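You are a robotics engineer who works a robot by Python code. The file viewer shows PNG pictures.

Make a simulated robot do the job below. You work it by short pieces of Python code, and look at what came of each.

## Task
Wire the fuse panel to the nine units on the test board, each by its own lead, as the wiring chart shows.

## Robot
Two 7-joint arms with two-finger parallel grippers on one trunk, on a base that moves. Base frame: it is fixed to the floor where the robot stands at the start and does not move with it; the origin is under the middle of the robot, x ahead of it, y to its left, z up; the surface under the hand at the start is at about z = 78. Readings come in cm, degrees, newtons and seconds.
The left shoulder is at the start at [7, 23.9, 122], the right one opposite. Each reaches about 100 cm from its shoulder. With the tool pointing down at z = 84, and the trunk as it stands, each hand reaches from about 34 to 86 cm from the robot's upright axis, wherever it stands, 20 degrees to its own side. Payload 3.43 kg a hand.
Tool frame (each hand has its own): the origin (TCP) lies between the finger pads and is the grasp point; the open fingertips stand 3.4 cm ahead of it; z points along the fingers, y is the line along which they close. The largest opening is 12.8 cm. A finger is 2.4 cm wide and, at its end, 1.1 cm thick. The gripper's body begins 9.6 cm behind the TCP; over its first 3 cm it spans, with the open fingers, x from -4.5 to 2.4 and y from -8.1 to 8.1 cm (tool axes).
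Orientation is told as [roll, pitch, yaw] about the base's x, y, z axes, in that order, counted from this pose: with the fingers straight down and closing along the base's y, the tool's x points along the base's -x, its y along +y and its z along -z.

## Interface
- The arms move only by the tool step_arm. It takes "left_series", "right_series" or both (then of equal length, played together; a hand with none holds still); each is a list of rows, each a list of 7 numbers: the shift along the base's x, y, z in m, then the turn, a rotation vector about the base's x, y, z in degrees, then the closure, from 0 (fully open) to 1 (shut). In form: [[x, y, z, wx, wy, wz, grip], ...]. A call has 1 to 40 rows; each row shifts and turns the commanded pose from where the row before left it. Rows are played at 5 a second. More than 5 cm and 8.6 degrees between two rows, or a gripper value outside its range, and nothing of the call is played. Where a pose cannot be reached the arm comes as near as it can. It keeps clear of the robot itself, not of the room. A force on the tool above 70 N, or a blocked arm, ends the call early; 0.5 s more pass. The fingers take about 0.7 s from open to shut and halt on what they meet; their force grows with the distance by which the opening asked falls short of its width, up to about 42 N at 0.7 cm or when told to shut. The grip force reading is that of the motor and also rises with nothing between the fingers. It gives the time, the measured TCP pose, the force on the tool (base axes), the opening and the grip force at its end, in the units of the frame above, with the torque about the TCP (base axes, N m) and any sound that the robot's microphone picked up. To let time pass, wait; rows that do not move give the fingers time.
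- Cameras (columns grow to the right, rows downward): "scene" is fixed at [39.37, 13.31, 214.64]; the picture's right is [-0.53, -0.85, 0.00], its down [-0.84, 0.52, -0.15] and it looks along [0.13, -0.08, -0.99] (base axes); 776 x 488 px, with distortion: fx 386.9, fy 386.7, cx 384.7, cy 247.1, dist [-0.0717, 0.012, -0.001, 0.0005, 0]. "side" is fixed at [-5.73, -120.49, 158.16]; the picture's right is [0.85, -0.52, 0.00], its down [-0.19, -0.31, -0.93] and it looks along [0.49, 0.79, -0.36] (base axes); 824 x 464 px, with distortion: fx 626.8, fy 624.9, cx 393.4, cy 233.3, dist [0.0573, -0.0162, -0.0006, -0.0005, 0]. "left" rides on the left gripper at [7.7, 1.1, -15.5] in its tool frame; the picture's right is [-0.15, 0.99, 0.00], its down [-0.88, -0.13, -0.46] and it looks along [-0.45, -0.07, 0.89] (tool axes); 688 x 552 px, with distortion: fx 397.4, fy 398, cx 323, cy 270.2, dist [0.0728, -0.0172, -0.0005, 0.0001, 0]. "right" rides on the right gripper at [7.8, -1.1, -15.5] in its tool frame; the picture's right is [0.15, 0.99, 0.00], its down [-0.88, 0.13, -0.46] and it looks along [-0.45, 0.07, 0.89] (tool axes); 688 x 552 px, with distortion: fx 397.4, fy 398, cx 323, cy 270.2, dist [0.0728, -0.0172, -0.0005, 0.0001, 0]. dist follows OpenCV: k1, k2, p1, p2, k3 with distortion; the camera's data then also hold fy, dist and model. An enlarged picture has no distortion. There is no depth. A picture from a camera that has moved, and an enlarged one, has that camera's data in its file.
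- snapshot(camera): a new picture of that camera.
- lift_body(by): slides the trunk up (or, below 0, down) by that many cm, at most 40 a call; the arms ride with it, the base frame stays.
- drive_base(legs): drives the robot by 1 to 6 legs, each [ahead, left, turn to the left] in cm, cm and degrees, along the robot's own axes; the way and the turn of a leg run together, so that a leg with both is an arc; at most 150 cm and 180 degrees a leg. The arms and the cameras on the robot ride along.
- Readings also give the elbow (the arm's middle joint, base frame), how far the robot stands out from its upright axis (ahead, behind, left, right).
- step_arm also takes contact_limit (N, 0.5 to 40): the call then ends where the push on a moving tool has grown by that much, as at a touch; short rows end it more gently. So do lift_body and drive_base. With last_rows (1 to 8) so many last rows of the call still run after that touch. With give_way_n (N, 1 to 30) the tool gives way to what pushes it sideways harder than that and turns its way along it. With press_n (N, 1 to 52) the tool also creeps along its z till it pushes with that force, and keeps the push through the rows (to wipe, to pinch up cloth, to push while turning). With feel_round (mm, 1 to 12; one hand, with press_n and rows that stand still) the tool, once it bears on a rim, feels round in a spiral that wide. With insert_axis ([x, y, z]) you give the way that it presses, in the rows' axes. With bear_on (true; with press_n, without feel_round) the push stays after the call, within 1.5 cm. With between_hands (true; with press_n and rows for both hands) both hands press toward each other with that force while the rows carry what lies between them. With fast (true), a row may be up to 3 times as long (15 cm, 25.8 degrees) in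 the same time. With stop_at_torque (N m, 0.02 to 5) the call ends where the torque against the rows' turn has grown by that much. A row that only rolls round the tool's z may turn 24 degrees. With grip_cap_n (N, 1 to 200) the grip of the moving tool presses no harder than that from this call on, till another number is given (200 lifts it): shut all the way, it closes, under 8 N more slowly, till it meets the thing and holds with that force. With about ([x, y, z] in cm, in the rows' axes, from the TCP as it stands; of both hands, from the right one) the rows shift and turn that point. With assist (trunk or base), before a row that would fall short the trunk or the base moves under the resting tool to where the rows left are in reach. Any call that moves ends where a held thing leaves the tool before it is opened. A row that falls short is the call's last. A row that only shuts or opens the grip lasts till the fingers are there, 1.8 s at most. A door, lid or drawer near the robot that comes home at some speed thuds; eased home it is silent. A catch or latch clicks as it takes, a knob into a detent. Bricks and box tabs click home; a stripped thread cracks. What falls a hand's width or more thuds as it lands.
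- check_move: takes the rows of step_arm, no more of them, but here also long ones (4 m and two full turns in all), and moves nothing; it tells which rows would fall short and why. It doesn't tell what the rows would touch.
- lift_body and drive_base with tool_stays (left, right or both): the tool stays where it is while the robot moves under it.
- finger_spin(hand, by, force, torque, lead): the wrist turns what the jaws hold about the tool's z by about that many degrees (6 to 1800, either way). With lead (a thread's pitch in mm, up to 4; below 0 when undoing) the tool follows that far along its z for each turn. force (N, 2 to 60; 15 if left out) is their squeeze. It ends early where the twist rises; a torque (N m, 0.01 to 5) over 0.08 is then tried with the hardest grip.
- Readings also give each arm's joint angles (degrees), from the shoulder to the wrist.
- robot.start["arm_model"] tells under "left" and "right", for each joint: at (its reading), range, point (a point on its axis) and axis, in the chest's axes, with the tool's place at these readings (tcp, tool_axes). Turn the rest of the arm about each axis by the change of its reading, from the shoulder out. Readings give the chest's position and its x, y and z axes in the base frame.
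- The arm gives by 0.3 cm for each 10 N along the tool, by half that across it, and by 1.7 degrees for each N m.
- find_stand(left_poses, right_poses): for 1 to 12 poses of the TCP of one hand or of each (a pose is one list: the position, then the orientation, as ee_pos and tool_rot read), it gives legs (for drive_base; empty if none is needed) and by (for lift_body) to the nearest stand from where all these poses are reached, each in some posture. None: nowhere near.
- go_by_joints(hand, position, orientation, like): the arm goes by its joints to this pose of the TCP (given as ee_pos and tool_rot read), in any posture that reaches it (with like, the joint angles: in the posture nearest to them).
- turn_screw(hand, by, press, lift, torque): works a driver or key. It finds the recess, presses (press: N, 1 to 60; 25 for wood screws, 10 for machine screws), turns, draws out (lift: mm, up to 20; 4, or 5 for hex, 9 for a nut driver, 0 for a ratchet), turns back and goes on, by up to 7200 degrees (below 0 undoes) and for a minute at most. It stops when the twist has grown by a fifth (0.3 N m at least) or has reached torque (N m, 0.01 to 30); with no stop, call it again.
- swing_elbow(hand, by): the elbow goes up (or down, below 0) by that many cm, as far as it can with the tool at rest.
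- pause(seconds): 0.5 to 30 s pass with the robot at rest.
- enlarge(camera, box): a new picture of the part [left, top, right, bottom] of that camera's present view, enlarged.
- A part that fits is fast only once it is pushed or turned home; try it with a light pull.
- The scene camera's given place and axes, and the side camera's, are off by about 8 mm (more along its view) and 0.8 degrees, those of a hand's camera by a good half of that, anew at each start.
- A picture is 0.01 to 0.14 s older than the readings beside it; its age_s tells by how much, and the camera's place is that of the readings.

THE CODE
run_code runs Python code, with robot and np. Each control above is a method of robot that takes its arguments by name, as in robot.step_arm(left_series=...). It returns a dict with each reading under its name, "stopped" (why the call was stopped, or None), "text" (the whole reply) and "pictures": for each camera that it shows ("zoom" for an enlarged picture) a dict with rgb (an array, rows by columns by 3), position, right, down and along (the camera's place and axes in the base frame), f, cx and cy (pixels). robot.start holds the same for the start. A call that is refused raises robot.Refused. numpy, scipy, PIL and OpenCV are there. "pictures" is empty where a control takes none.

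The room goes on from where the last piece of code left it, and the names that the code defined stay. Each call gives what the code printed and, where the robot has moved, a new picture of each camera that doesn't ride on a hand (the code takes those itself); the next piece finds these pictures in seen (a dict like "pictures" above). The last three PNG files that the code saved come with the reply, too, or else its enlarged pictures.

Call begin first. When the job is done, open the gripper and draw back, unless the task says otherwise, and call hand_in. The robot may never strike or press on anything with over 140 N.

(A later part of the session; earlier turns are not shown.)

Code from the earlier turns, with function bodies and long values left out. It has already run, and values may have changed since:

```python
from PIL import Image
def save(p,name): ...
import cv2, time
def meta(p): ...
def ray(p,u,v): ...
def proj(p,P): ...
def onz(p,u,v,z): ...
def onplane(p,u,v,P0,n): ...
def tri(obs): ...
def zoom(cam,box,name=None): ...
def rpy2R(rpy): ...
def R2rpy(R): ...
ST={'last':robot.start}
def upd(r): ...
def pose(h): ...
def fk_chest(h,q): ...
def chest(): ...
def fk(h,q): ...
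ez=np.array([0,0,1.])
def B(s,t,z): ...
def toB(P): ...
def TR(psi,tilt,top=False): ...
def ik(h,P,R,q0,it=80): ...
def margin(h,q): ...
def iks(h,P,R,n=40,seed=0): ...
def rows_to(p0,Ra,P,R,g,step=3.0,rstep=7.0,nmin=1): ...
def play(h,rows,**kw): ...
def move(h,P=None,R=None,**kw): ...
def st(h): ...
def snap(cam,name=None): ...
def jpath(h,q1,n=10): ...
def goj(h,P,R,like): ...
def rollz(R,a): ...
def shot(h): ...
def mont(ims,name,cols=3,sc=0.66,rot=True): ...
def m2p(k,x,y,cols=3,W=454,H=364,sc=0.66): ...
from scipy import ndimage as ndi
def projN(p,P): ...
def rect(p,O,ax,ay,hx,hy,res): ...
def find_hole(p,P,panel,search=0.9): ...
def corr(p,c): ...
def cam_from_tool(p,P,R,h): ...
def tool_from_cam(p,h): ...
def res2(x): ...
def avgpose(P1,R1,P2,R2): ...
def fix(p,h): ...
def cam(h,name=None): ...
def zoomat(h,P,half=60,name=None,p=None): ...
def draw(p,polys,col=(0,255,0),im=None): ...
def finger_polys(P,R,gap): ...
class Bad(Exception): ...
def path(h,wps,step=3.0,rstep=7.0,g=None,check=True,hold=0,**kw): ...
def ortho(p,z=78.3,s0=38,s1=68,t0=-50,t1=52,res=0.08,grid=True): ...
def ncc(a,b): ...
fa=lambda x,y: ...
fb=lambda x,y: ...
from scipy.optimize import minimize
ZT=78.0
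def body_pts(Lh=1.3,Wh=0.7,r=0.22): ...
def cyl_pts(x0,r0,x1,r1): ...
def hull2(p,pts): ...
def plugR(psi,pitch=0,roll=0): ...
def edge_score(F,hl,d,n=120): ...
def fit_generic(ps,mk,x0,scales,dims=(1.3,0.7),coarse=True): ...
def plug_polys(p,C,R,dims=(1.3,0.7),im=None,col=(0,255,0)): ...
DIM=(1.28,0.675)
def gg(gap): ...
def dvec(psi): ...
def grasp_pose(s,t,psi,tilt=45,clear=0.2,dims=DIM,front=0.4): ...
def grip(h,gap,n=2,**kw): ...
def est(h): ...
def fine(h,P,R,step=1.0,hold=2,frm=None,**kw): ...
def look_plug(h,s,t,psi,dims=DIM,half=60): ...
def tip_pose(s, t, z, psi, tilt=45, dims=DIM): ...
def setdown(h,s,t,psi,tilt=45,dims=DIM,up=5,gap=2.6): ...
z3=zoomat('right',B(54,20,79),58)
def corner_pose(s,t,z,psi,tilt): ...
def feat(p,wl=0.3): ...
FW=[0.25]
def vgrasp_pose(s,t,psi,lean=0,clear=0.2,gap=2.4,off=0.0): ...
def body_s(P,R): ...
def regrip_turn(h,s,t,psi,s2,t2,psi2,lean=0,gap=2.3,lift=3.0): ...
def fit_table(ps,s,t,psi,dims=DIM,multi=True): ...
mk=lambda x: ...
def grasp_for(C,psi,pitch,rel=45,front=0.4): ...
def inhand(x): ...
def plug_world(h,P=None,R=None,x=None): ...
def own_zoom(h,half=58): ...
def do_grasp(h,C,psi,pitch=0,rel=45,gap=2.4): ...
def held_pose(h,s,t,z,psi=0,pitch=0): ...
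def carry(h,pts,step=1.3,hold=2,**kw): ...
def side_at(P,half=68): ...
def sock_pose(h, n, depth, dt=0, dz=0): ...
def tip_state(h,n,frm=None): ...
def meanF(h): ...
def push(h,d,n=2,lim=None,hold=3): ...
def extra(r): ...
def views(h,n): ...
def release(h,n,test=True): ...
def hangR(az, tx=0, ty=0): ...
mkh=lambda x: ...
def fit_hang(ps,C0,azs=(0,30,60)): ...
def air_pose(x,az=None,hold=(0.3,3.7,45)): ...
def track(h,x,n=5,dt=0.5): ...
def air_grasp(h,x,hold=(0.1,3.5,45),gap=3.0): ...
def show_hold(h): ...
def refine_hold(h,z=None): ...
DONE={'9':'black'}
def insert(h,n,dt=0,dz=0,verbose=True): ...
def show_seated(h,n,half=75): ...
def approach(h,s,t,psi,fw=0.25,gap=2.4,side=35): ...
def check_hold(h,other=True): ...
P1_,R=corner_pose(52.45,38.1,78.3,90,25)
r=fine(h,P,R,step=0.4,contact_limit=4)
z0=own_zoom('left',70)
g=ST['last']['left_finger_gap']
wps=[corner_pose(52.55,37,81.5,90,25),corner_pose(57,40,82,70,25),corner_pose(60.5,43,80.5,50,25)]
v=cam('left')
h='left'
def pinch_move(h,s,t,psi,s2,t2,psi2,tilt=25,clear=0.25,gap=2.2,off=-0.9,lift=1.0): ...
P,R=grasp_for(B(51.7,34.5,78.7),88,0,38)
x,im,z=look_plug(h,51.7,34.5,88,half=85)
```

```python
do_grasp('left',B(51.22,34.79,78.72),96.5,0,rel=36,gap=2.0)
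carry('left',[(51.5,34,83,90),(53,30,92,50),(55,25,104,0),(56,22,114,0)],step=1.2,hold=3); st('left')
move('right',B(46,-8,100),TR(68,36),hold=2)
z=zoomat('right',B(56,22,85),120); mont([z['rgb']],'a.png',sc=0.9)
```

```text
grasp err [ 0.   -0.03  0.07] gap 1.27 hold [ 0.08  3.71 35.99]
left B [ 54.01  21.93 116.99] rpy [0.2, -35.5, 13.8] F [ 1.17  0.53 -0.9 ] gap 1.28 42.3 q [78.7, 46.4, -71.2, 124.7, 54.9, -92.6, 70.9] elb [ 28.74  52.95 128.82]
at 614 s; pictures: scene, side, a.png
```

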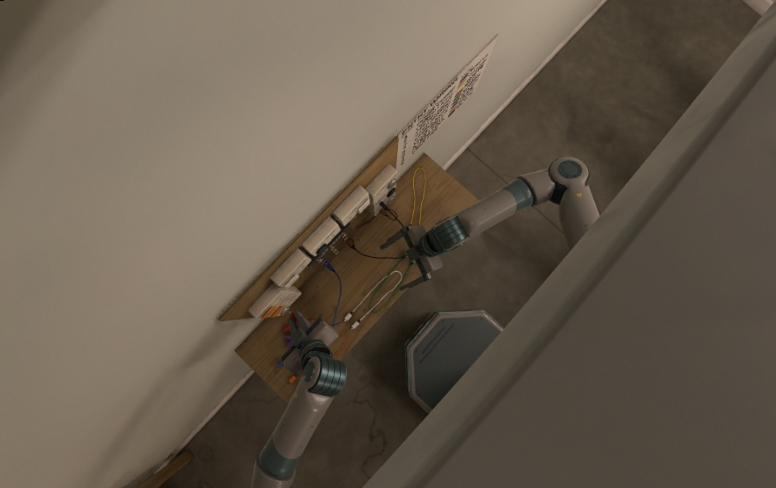

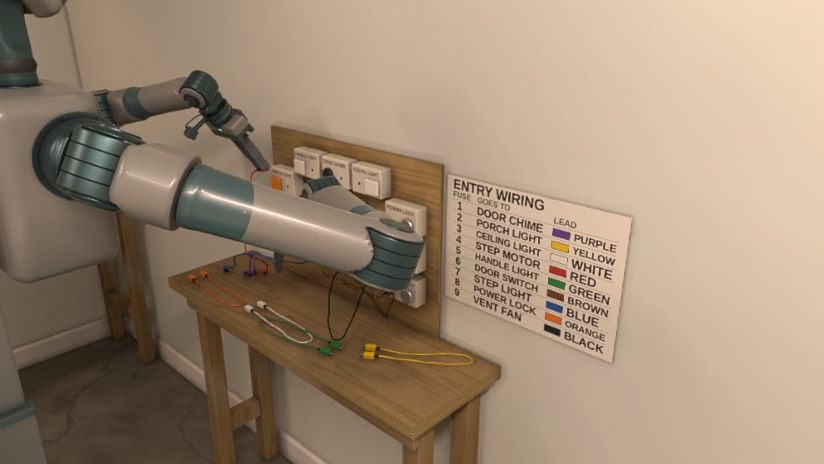

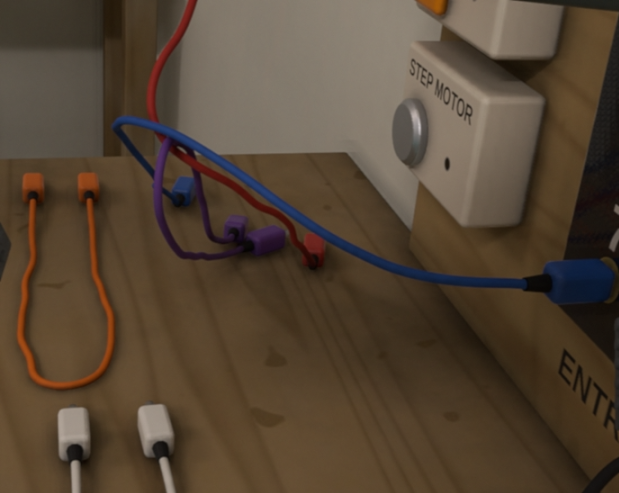

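```python
z=zoomat('right',B(51,24,88),57); p=cam('left'); z2=zoomat('scene',B(52,26,84),66,p=snap('scene'))
mont([z['rgb'][::-1,::-1],p['rgb'][::-1,::-1]],'a.png',sc=0.9,rot=False); save(z2,'b.png')
```

```text
at 614 s; pictures: a.png, b.png
```

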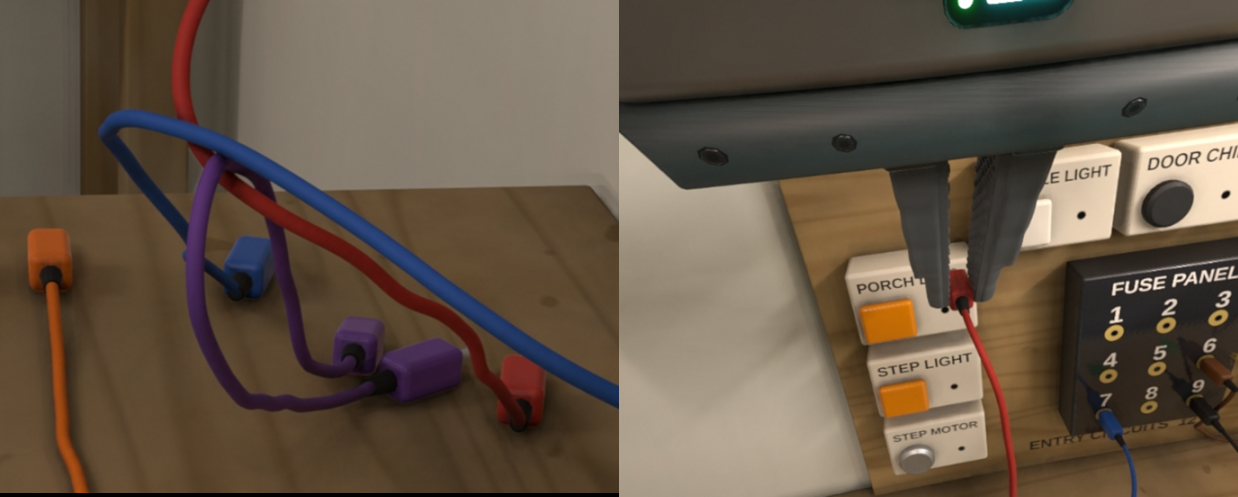

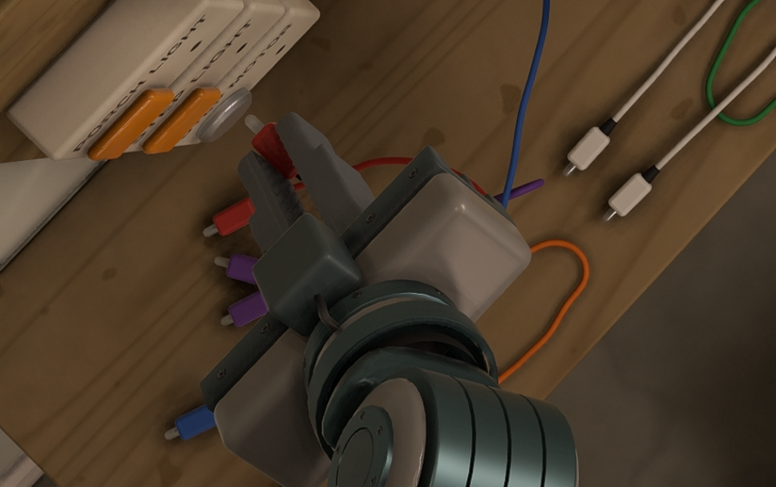

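```python
carry('left',[(54,30,121,0)],step=0.8,hold=5)
z=zoomat('right',B(55,27,86),80)
carry('left',[(54,35,127,0)],step=0.8,hold=5)
z2=zoomat('right',B(55,27,86),80); mont([z['rgb'],z2['rgb']],'a.png',sc=0.9)
```

```text
at 622 s; pictures: scene, side, a.png
```

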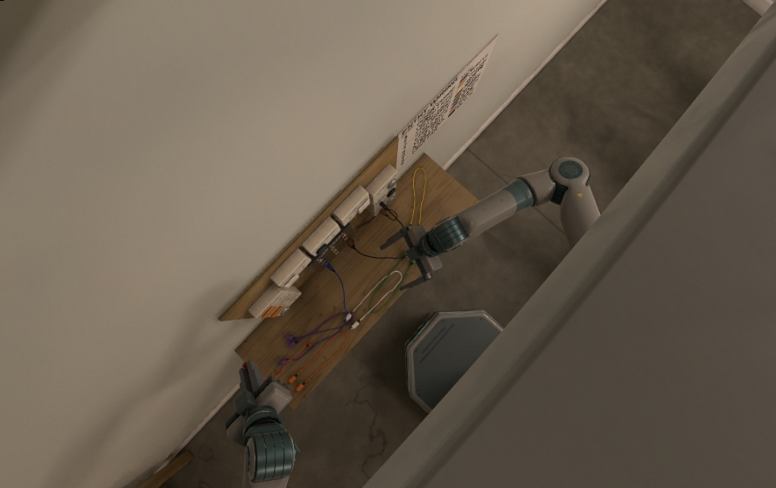

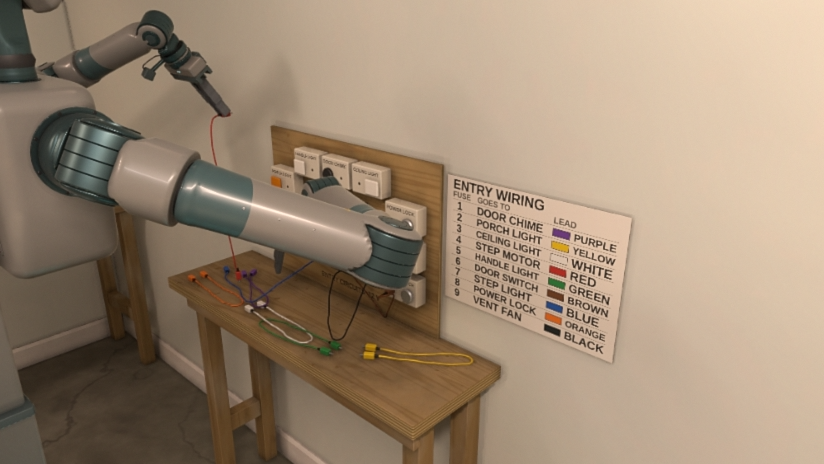

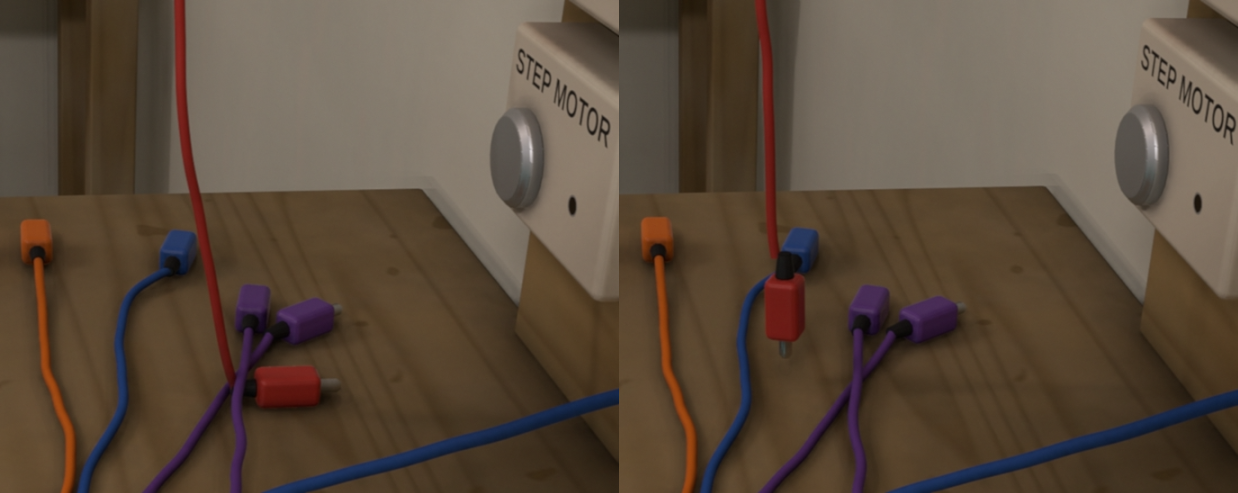

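```python
move('right',B(44,-22,103),TR(62,40),hold=1)
carry('left',[(53,33,134,0),(51,20,139,0),(51,6,140,0)],step=0.9,hold=3); st('left')
upd(robot.pause(seconds=8))
p=cam('right','a.png'); print(687-proj(p,B(46,6,92))[0],551-proj(p,B(46,6,92))[1])
z=zoomat('right',B(46,6,92),70,p=p); mont([z['rgb']],'b.png',sc=0.6)
```

```text
left B [ 49.15   6.02 142.85] rpy [0.5, -35.9, 14.1] F [ 0.2   0.36 -1.  ] gap 1.28 41.7 q [119.5, 24.0, -79.6, 110.0, 87.0, -99.1, 84.4] elb [ 32.35  38.92 154.52]
285.1741394385057 272.070038474649
at 646 s; pictures: scene, side, a.png, b.png
```

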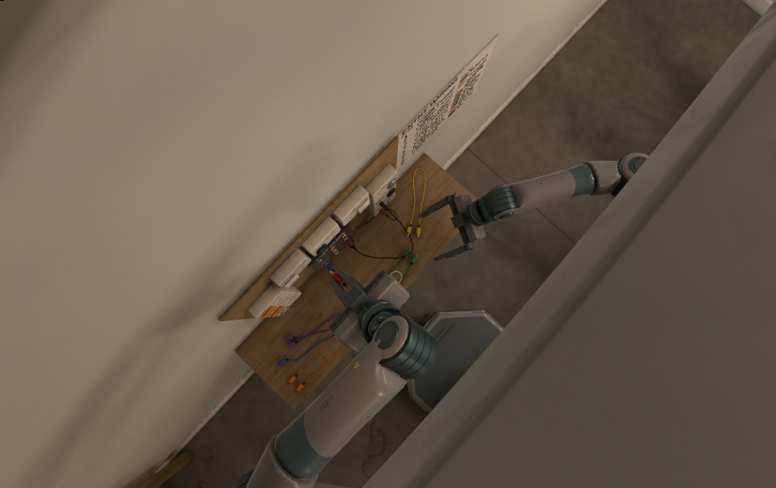

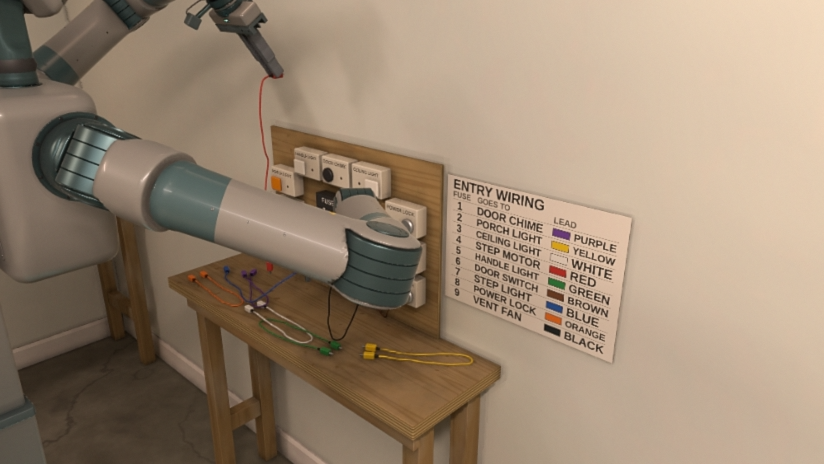

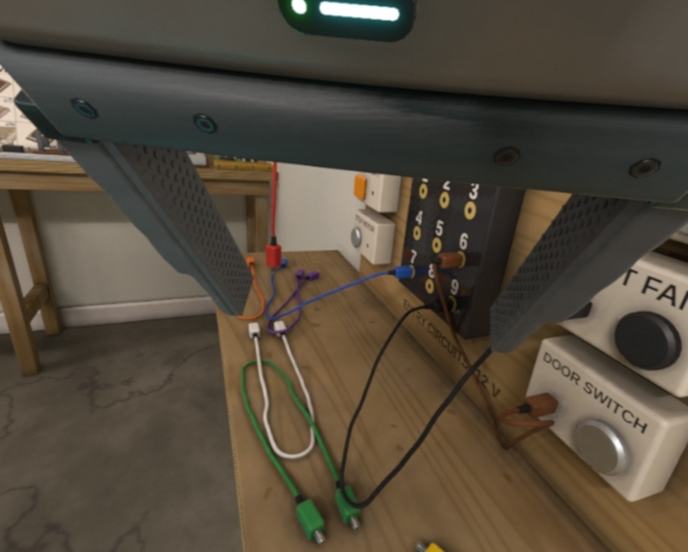

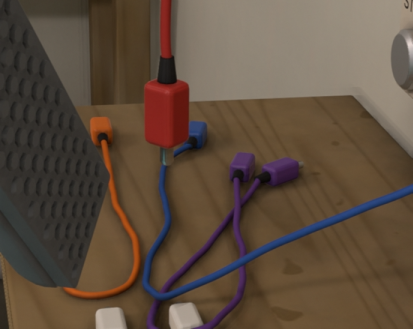

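```python
def blob(z,Cg,ref=None,px=None):
    # centre of the plug-sized blob of the reference colour nearest to the guess
    a=np.asarray(z['rgb']).astype(np.float32)+4; ch=a/a.sum(2,keepdims=True); lum=a.sum(2)
    k=z['f']/((Cg-z['position'])@z['along'])
    m=(np.linalg.norm(ch-ref[0],axis=2)<ref[1])&(lum>ref[2])
    kk=int(k*0.8)|1; m=cv2.morphologyEx(m.astype(np.uint8),cv2.MORPH_OPEN,cv2.getStructuringElement(cv2.MORPH_ELLIPSE,(kk,kk)))
    n,lab,stt,cen=cv2.connectedComponentsWithStats(m); g=proj(z,Cg)
    if n<2: raise Bad('no blob')
    i=1+np.argmin(np.linalg.norm(cen[1:]-g,axis=1)); return cen[i]
def colref(z,u,v,tol=0.1,lum=0):
    a=np.asarray(z['rgb'])[v-5:v+6,u-5:u+6].reshape(-1,3).mean(0)+4; return (a/a.sum(),tol,lum)
H_=z['rgb'].shape[0]
RED=colref(z,int(687-167/0.6),int(H_-1-115/0.6)); print(RED)
z1=z; u1=blob(z1,B(46,6,93),RED)
move('right',B(40,-8,101),TR(35,42),hold=3)
z2=zoomat('right',B(45,6,93),80); u2=blob(z2,B(45,6,93),RED)
Ch,e=tri([(z1,*u1),(z2,*u2)]); print(toB(Ch),e)
FW[0]=0.25
xh,sc_,ims=fit_hang([z1,z2],Ch); print(xh,sc_); mont(ims,'a.png',sc=0.5)
```

```text
(array([0.65, 0.19, 0.16]), 0.1, 0)
[44.51  5.95 94.08] [0.07870779055521189, 0.07870779055522047]
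[44.55  5.96 94.12 55.38 15.36 -4.88] 0.7392169237136841
at 649 s; pictures: scene, side, a.png
```

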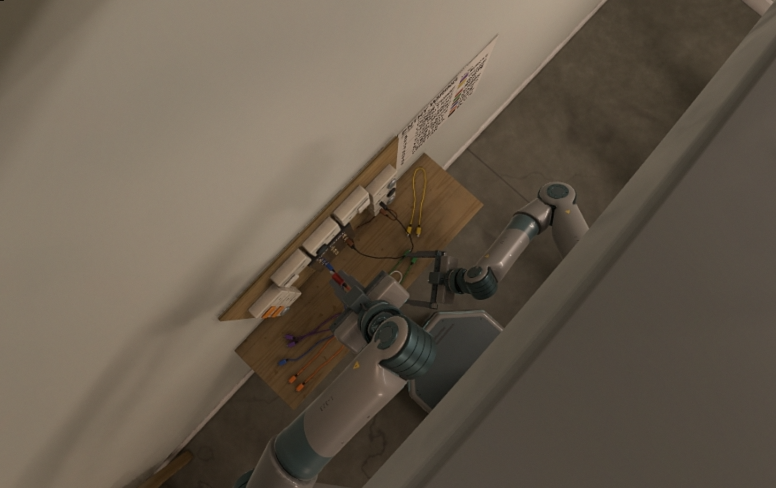

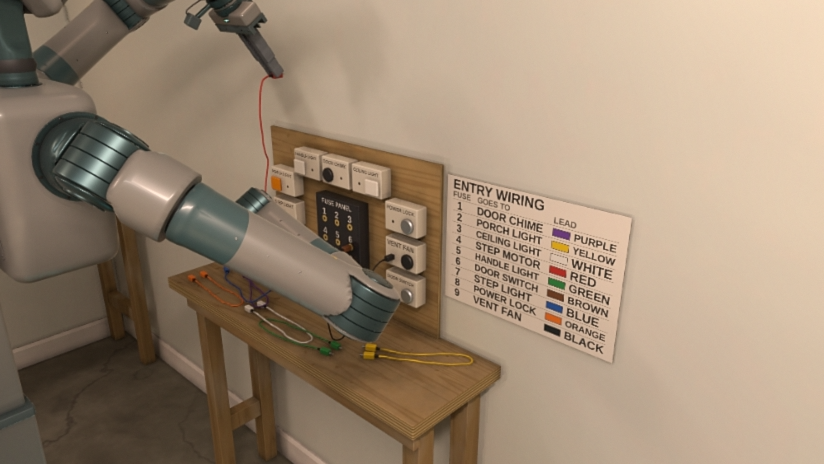

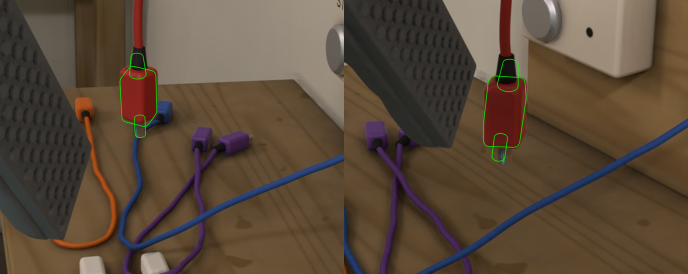

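```python
def seg_score(F,A,Bp,d,n=12):
    tg=(Bp-A)/(np.linalg.norm(Bp-A)+1e-9); nr=np.array([tg[1],-tg[0]]); x=A+(Bp-A)*np.linspace(0,1,n)[:,None]
    samp=lambda y:np.stack([ndi.map_coordinates(F[...,c],[y[:,1],y[:,0]],order=1,mode='nearest') for c in range(4)],1)
    return np.mean(np.tanh(np.linalg.norm(samp(x+nr*d)-samp(x-nr*d),axis=1)/0.6))
def fit_full(ps,mk,x0,scales,levels=(0.2,0.1,0.05,0.03),prior=None):
    Fs=[feat(p) for p in ps]; bp=body_pts(*DIM); x=np.array(x0,float); scales=np.array(scales,float)
    C,_=mk(x); ppc=[p['f']/((C-p['position'])@p['along']) for p in ps]
    for dcm in levels:
        Fb=[cv2.GaussianBlur(F,(0,0),max(0.5,dcm*k*0.6)) for F,k in zip(Fs,ppc)]
        def cost(y):
            C,R=mk(y*scales); tot=0
            for p,F,k in zip(ps,Fb,ppc):
                d=max(1.2,dcm*k); tot+=0.7*edge_score(F,hull2(p,C+bp@R.T),d)
                v=np.cross(R[:,0],C-p['position']); v/=np.linalg.norm(v)
                for sg in(1,-1):
                    uv=projN(p,np.array([C-R[:,0]*(DIM[0]+0.15)+sg*v*0.365,C-R[:,0]*(DIM[0]+0.95)+sg*v*0.275]))
                    tot+=0.15*seg_score(F,uv[0],uv[1],d)
            return -tot/len(ps)+(prior(y*scales) if prior else 0)
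        y=x/scales; o=minimize(cost,y,method='Nelder-Mead',options=dict(initial_simplex=np.r_[y[None],y+np.eye(len(y))*dcm*1.2],xatol=0.004,fatol=1e-4,maxfev=500))
        x=o.x*scales
    return x,-o.fun
def fit_hang(ps,C0,azs=(0,30,60)):
    best=None
    for az in azs:
        x,sc=fit_full(ps,mkh,[*toB(C0),az,0,0],[1,1,1,60,30,30],prior=lambda x:(x[4]**2+x[5]**2)*1e-4)
        if best is None or sc>best[1]: best=(x,sc)
    x,sc=best
    return x,sc,[plug_polys(p,*mkh(x),DIM) for p in ps]
FW[0]=0.45
xh,sc_,ims=fit_hang([z1,z2],Ch); print(xh,sc_)
P,R=air_pose(xh); print(ik('right',P,R,[72,35,-114,109,10,-23,-114]))
az=xh[3]
path('right',[(B(42,-12,101),rollz(TR(40,42),-60)),(B(41,-11,101),rollz(TR(45,45),-120)),(P-12*R[:,2]-3*dvec(az),R)],g=gg(4.5)); st('right')
move('right',P-6*R[:,2],R,step=2,hold=4); st('right')
z3=zoomat('right',B(*xh[:3]),57)
xh,sc_,ims=fit_hang([z1,z2,z3],B(*xh[:3]),(xh[3]-15,xh[3],xh[3]+15)); print(xh,sc_); mont(ims,'a.png',sc=0.6)
```

```text
[44.57  5.91 94.15 41.52  1.61 -0.8 ] 0.7351953368887263
(array([  68.7 ,   27.17, -105.15,  126.25,   14.34,  -64.83, -103.11]), True)
Traceback (most recent call last):
  File "code89", line 33, in <module>
    path('right',[(B(42,-12,101),rollz(TR(40,42),-60)),(B(41,-11,101),rollz(TR(45,45),-120)),(P-12*R[:,2]-3*dvec(az),R)],g=gg(4.5)); st('right')
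    ~~~~^^^^^^^^^^^^^^^^^^^^^^^^^^^^^^^^^^^^^^^^^^^^^^^^^^^^^^^^^^^^^^^^^^^^^^^^^^^^^^^^^^^^^^^^^^^^^^^^^^^^^^^^^^^^^^^^^^^^^^^^^^^
  File "code23", line 11, in path
    if 'every row is in reach' not in c['text']: raise Bad(c['text'])
                                                 ^^^^^^^^^^^^^^^^^^^^
Bad: right hand would fall short: row 25, 26, 27, 28, 29 (row 25: joint 4 at its end (1 is at the shoulder); short by 0.9 cm and 4.0 degrees; the last pose is in reach with the trunk moved by 10.0 cm; with assist the robot looks for a place from which the rows are in reach)
at 649 s; pictures: scene, side
```

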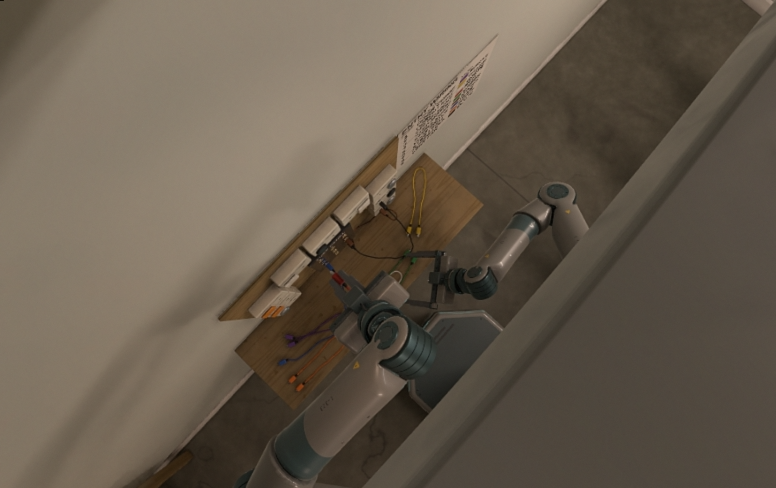

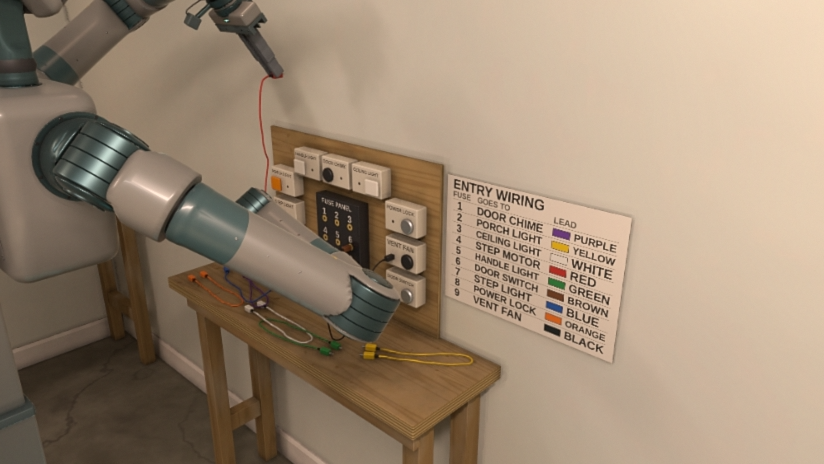

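```python
path('right',[(B(42,-12,101),rollz(TR(40,42),-60)),(B(42,-10,100),rollz(TR(45,45),-120)),(B(41,-6,99),R)],g=gg(4.5)); st('right')
move('right',P-6*R[:,2],R,step=2,hold=4); st('right')
z3=zoomat('right',B(*xh[:3]),57)
xh,sc_,ims=fit_hang([z1,z2,z3],B(*xh[:3]),(xh[3]-15,xh[3],xh[3]+15)); print(xh,sc_); mont(ims,'a.png',sc=0.6)
```

```text
right B [41.1  -5.92 99.  ] rpy [-1.2, 46.5, -124.7] F [ 1.28 -0.22 -0.2 ] gap 4.49 0.0 q [86.0, 37.7, -125.0, 136.2, 7.2, -56.3, -89.1] elb [ 33.8  -47.71 129.89]
right B [ 39.13   1.19 100.51] rpy [-0.7, 46.4, -124.8] F [ 0.05  0.19 -0.6 ] gap 4.49 0.1 q [84.6, 25.8, -120.2, 137.0, 12.3, -68.0, -85.6] elb [ 38.16 -39.3  128.62]
[44.55  5.88 94.14 40.47  0.96 -0.26] 0.797198350740824
at 657 s; pictures: scene, side, a.png
```

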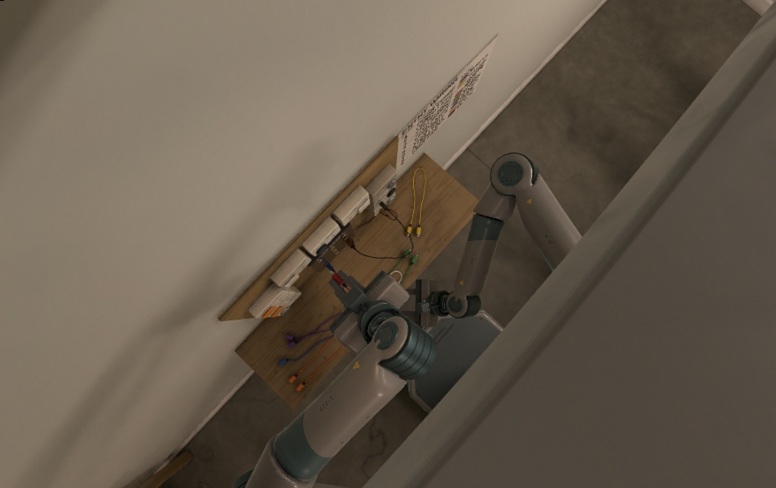

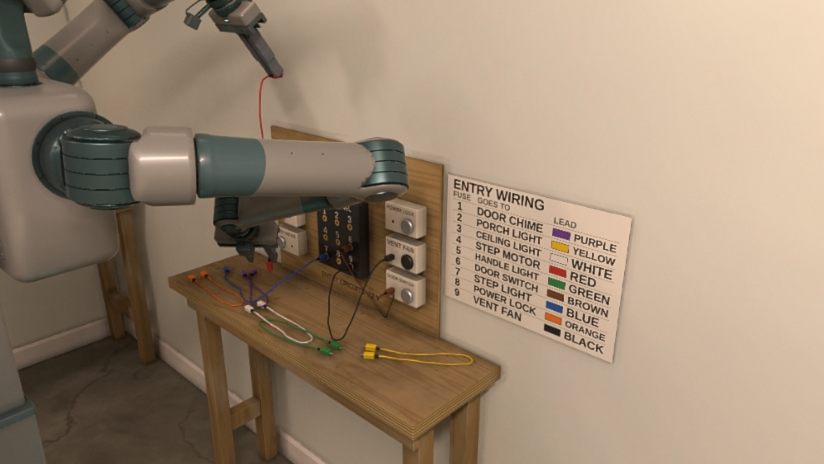

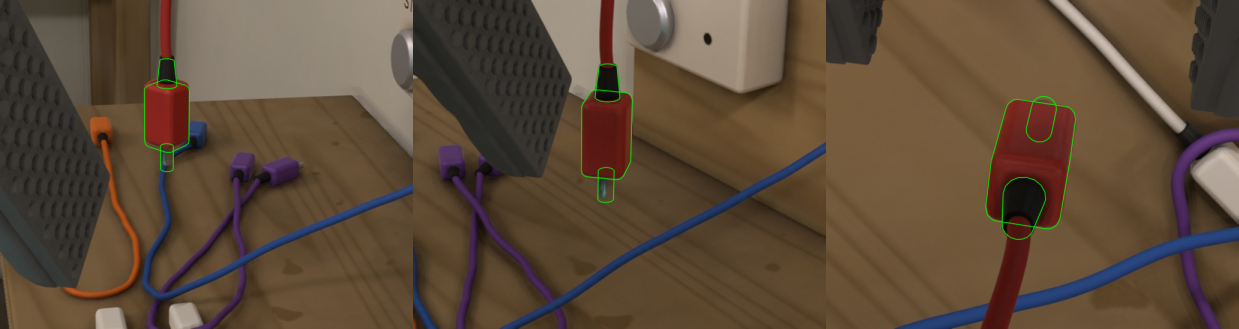

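```python
air_grasp('right',xh); im=refine_hold('right')
carry('left',[(54,11,130,0),(56,20,115,0)],step=1.5,hold=1)
P,R=pose('right'); move('right',B(45,-1,103),R,step=1.5)
carry('left',[(56.5,22.57,100,0),(56.5,22.57,89.07,0)],step=1.5); st('left')
im2=refine_hold('left'); z=side_at(B(52,14,92),100)
mont([im,im2,cam('left')['rgb'][::-1,::-1]],'a.png',sc=0.62,rot=False); save(z,'b.png')
```

```text
gap 1.3 hold [ 0.04  3.54 45.44] [0.04 0.   3.54]
hold [ 0.04  3.54 45.44] -> [ 0.    3.51 45.22] edges 5.0 1.26 4.5 1.42
left B [54.36 22.56 92.07] rpy [-0.1, -36.0, 14.4] F [ 0.29 -0.49  0.7 ] gap 1.28 41.9 q [72.0, 44.4, -103.6, 113.6, 28.3, -65.9, 88.0] elb [ 28.71  52.31 123.15]
hold [ 0.08  3.71 35.99] -> [ 0.04  3.66 35.78] edges 6.0 1.66 5.5 0.87
at 676 s; pictures: scene, side, a.png, b.png
```

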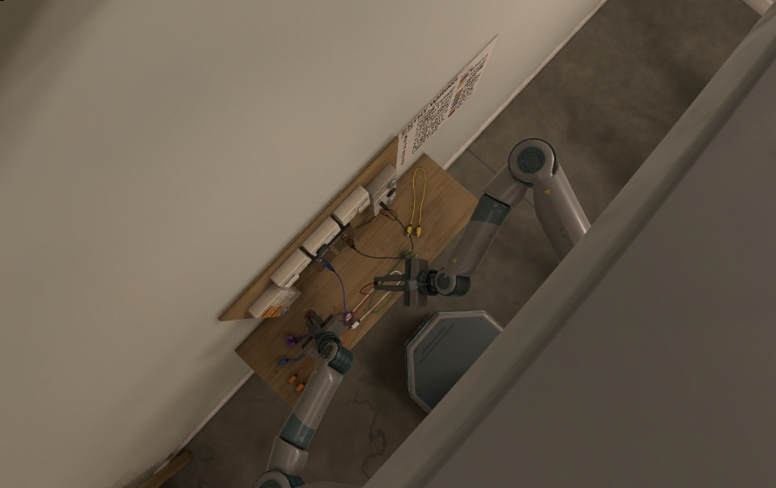

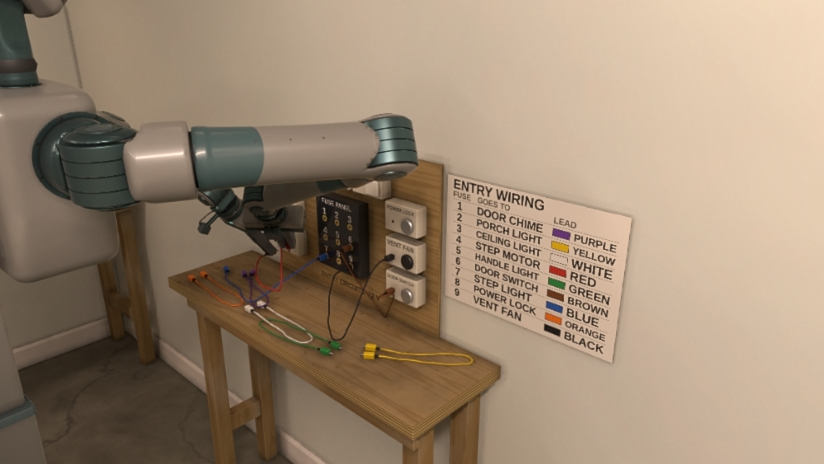

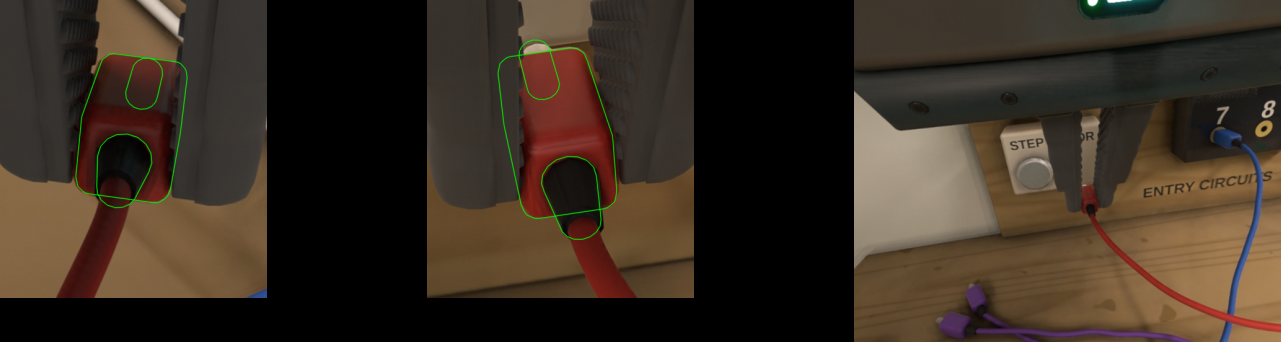

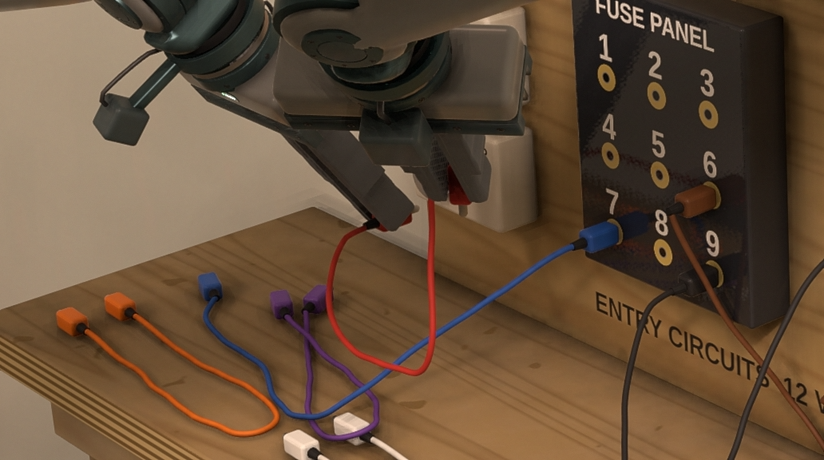

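```python
insert('left','SM',verbose=False); release('left','SM'); DONE['SM']='red'
im=show_seated('left','SM')
move('left',B(46,33,104),TR(-45,42),g=0)
def unroll(h,az,s,t,z):
    sg=1 if h=='right' else -1
    a0=az+180*sg
    wps=[(B(s,t,z),TR(a0,-20)),(B(s,t,z),TR(a0-40*sg,0))]
    for a in np.linspace(a0-80*sg,0,4): wps.append((B(s,t,z),TR(a,0)))
    path(h,wps,step=1.5,rstep=6.5,hold=2); st(h)
unroll('right',40,46,4,104)
carry('right',[(52,5,99,0),(56.5,6.95,96.07,0)],step=1.3)
check_hold('right'); mont([im],'b.png',sc=0.5,rot=False)
```

```text
snap; last [ 1.11 -0.03  0.01] [-17.9   1.9   3.3] peak lateral 3.3
pull test [2.05 0.06 0.93] depth [ 1.1  -0.03  0.04]
right B [ 45.81   3.98 104.05] rpy [0.2, 0.2, 14.3] F [-1.02  0.05 -0.1 ] gap 1.29 42.7 q [110.4, 3.0, -128.2, 99.5, 108.4, -51.8, 83.8] elb [ 39.37 -23.02 147.9 ]
hold [ 0.    3.51 45.22] -> [ 0.01  3.51 44.39] edges 1.0 2.28 -2.0 2.03
at 714 s; pictures: scene, side, a.png, b.png
```

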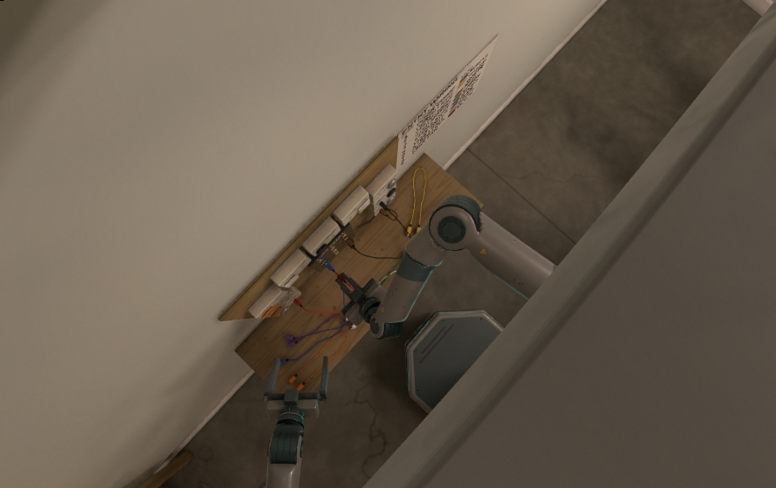

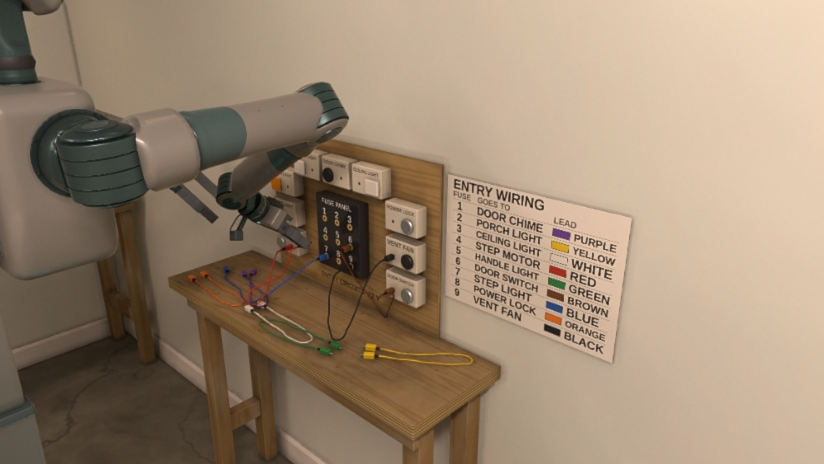

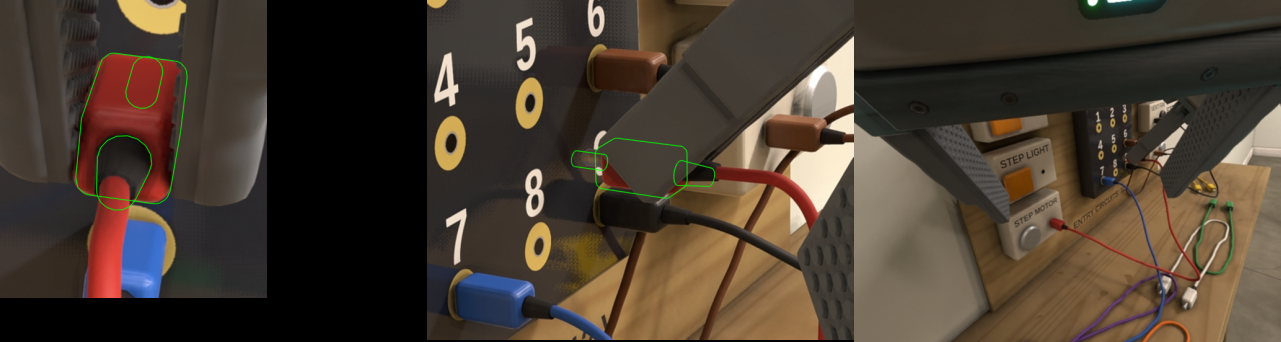

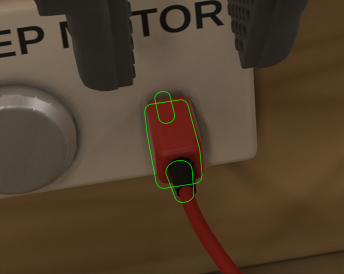

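```python
insert('right','4',verbose=False); release('right','4'); DONE['4']='red'
im=show_seated('right','4')
move('right',B(46,-6,106),TR(55,35),g=0)
move('left',B(50,34,101),TR(0,0),hold=2)
v=cam('left'); mont([im[:,150:550],ortho(v,z=78.7,t0=8,t1=53,s0=37,s1=64,res=0.045)],'a.png',sc=0.8,rot=False)
```

```text
snap; last [ 1.13  0.04 -0.06] [-16.4  -2.4   2. ] peak lateral 2.4
pull test [ 2.07 -0.14  0.58] depth [ 1.12 -0.04 -0.02]
at 742 s; pictures: scene, side, a.png
```

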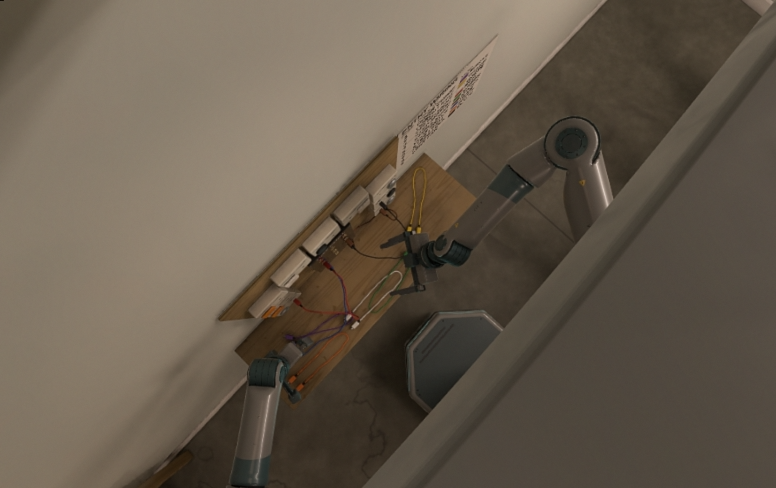

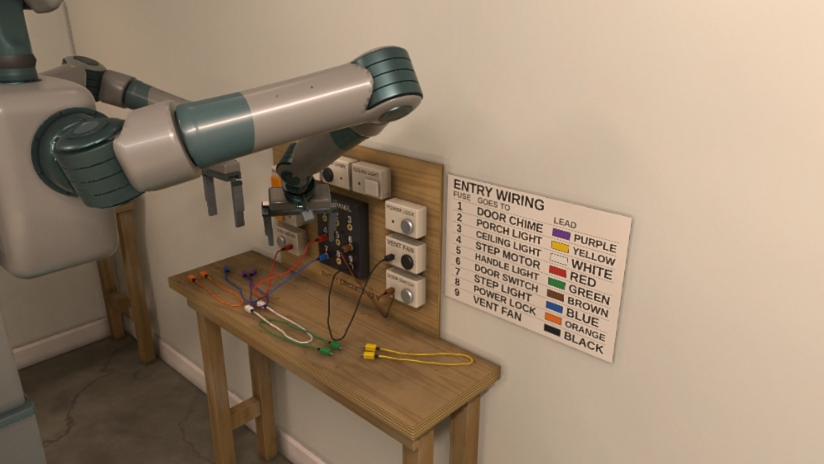

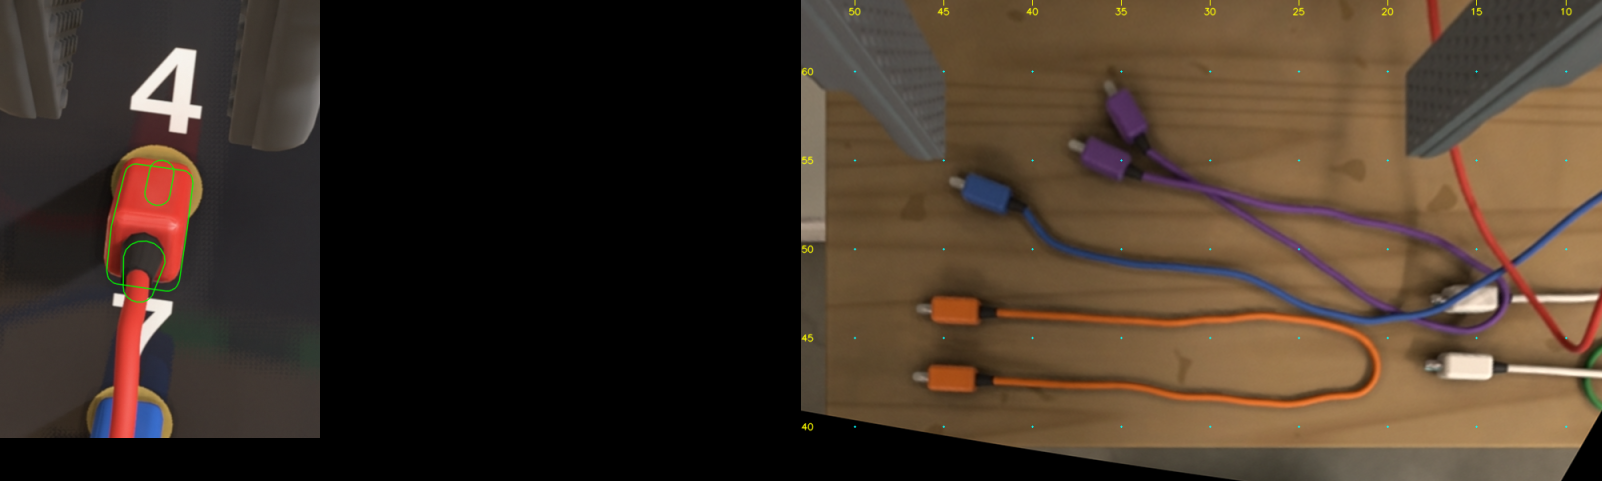

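```python
x=approach('left',53.1,42.5,70,side=35); st('left')
```

```text
flat [53.39 42.57 68.64] 0.61 free [ 53.03  42.34  79.13  66.75 -10.99  -2.69] 0.8
left B [51.99 40.14 85.42] rpy [0.4, -45.1, 84.2] F [-0.19  0.05  0.2 ] gap 2.38 0.1 q [72.8, 37.0, -114.9, 93.4, 40.8, -91.6, 143.4] elb [ 31.31  47.78 121.61]
at 746 s; pictures: scene, side, a.png
```

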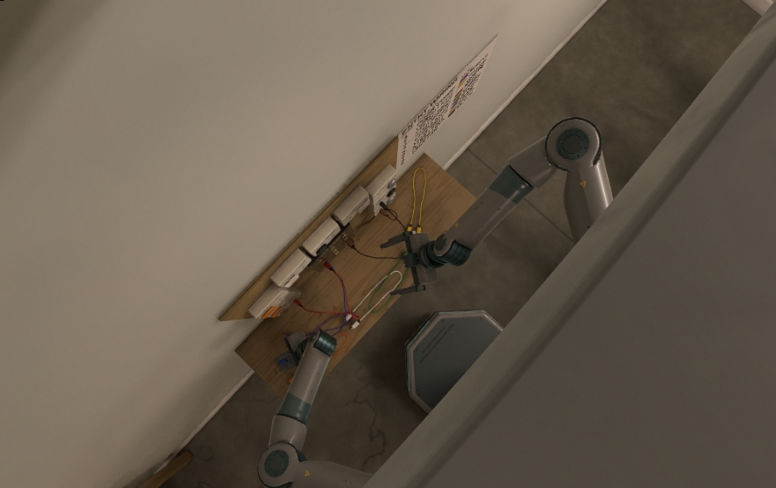

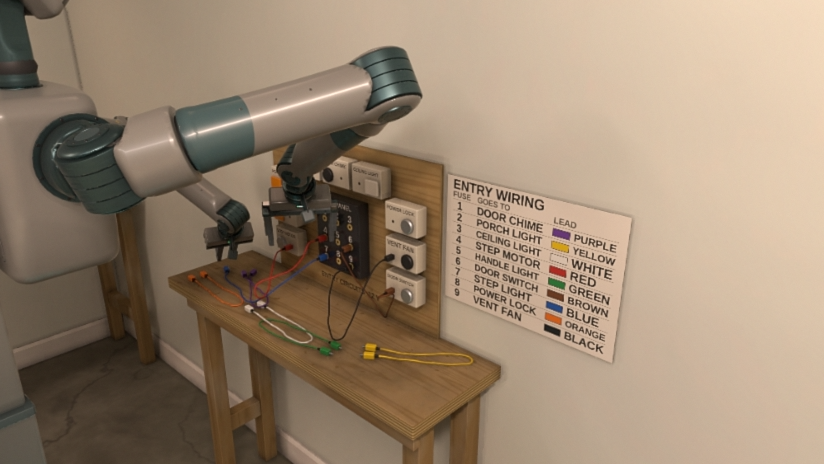

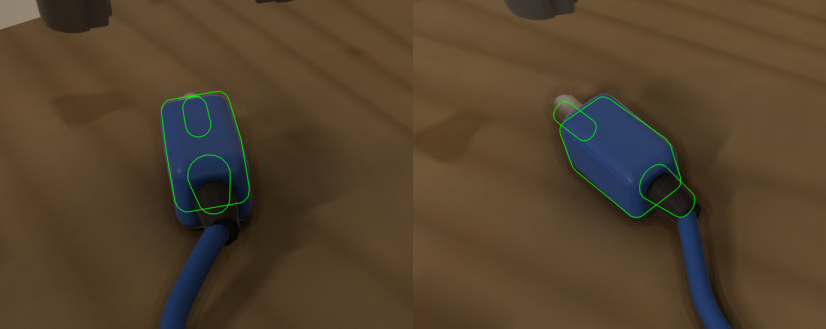

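```python
mkp=lambda x:(B(*x[:3]),plugR(x[3],x[4],x[5]))
def low_z(x):
    C,R=mkp(x); return (C+body_pts(*DIM)@R.T)[:,2].min()
def fit_lying(ps,s,t,psi,rolls=(0,-20,20)):
    x3,sc,_=fit_table(ps,s,t,psi,multi=False); best=None
    for ro in rolls:
        x,sc2=fit_full(ps,mkp,[x3[0],x3[1],78.72+abs(ro)*0.006,x3[2],0,ro],[1,1,1,40,40,60],levels=(0.15,0.07,0.03),prior=lambda x:(low_z(x)-78.05)**2*1.5+x[4]**2*1e-4)
        if best is None or sc2>best[1]: best=(x,sc2)
    x,sc2=best; print('flat',x3,round(sc,2),'free',x,round(sc2,2),'low',round(low_z(x),2))
    return x
def approach(h,s,t,psi,fw=0.3,gap=2.4,side=-30,tilt=45):
    global VIEWS
    FW[0]=fw
    P,R=grasp_pose(s,t,psi,tilt)
    move(h,P+7*ez-1.0*dvec(psi),TR(psi+side,25),g=gg(5),hold=3); z2=zoomat(h,B(s,t,78.7),70)
    move(h,P+4*ez,R,g=gg(gap),hold=3); z=zoomat(h,B(s,t,78.7),70)
    VIEWS=[z,z2]; x=fit_lying(VIEWS,s,t,psi)
    mont([plug_polys(p,*mkp(x),DIM) for p in VIEWS],'a.png',sc=0.6); return x
x=approach('left',53.2,42.5,68,side=-30)
```

```text
flat [53.19 42.6  68.94] 0.81 free [53.04 42.42 78.89 68.81 -2.59  2.04] 0.83 low 78.15
at 750 s; pictures: scene, side, a.png
```

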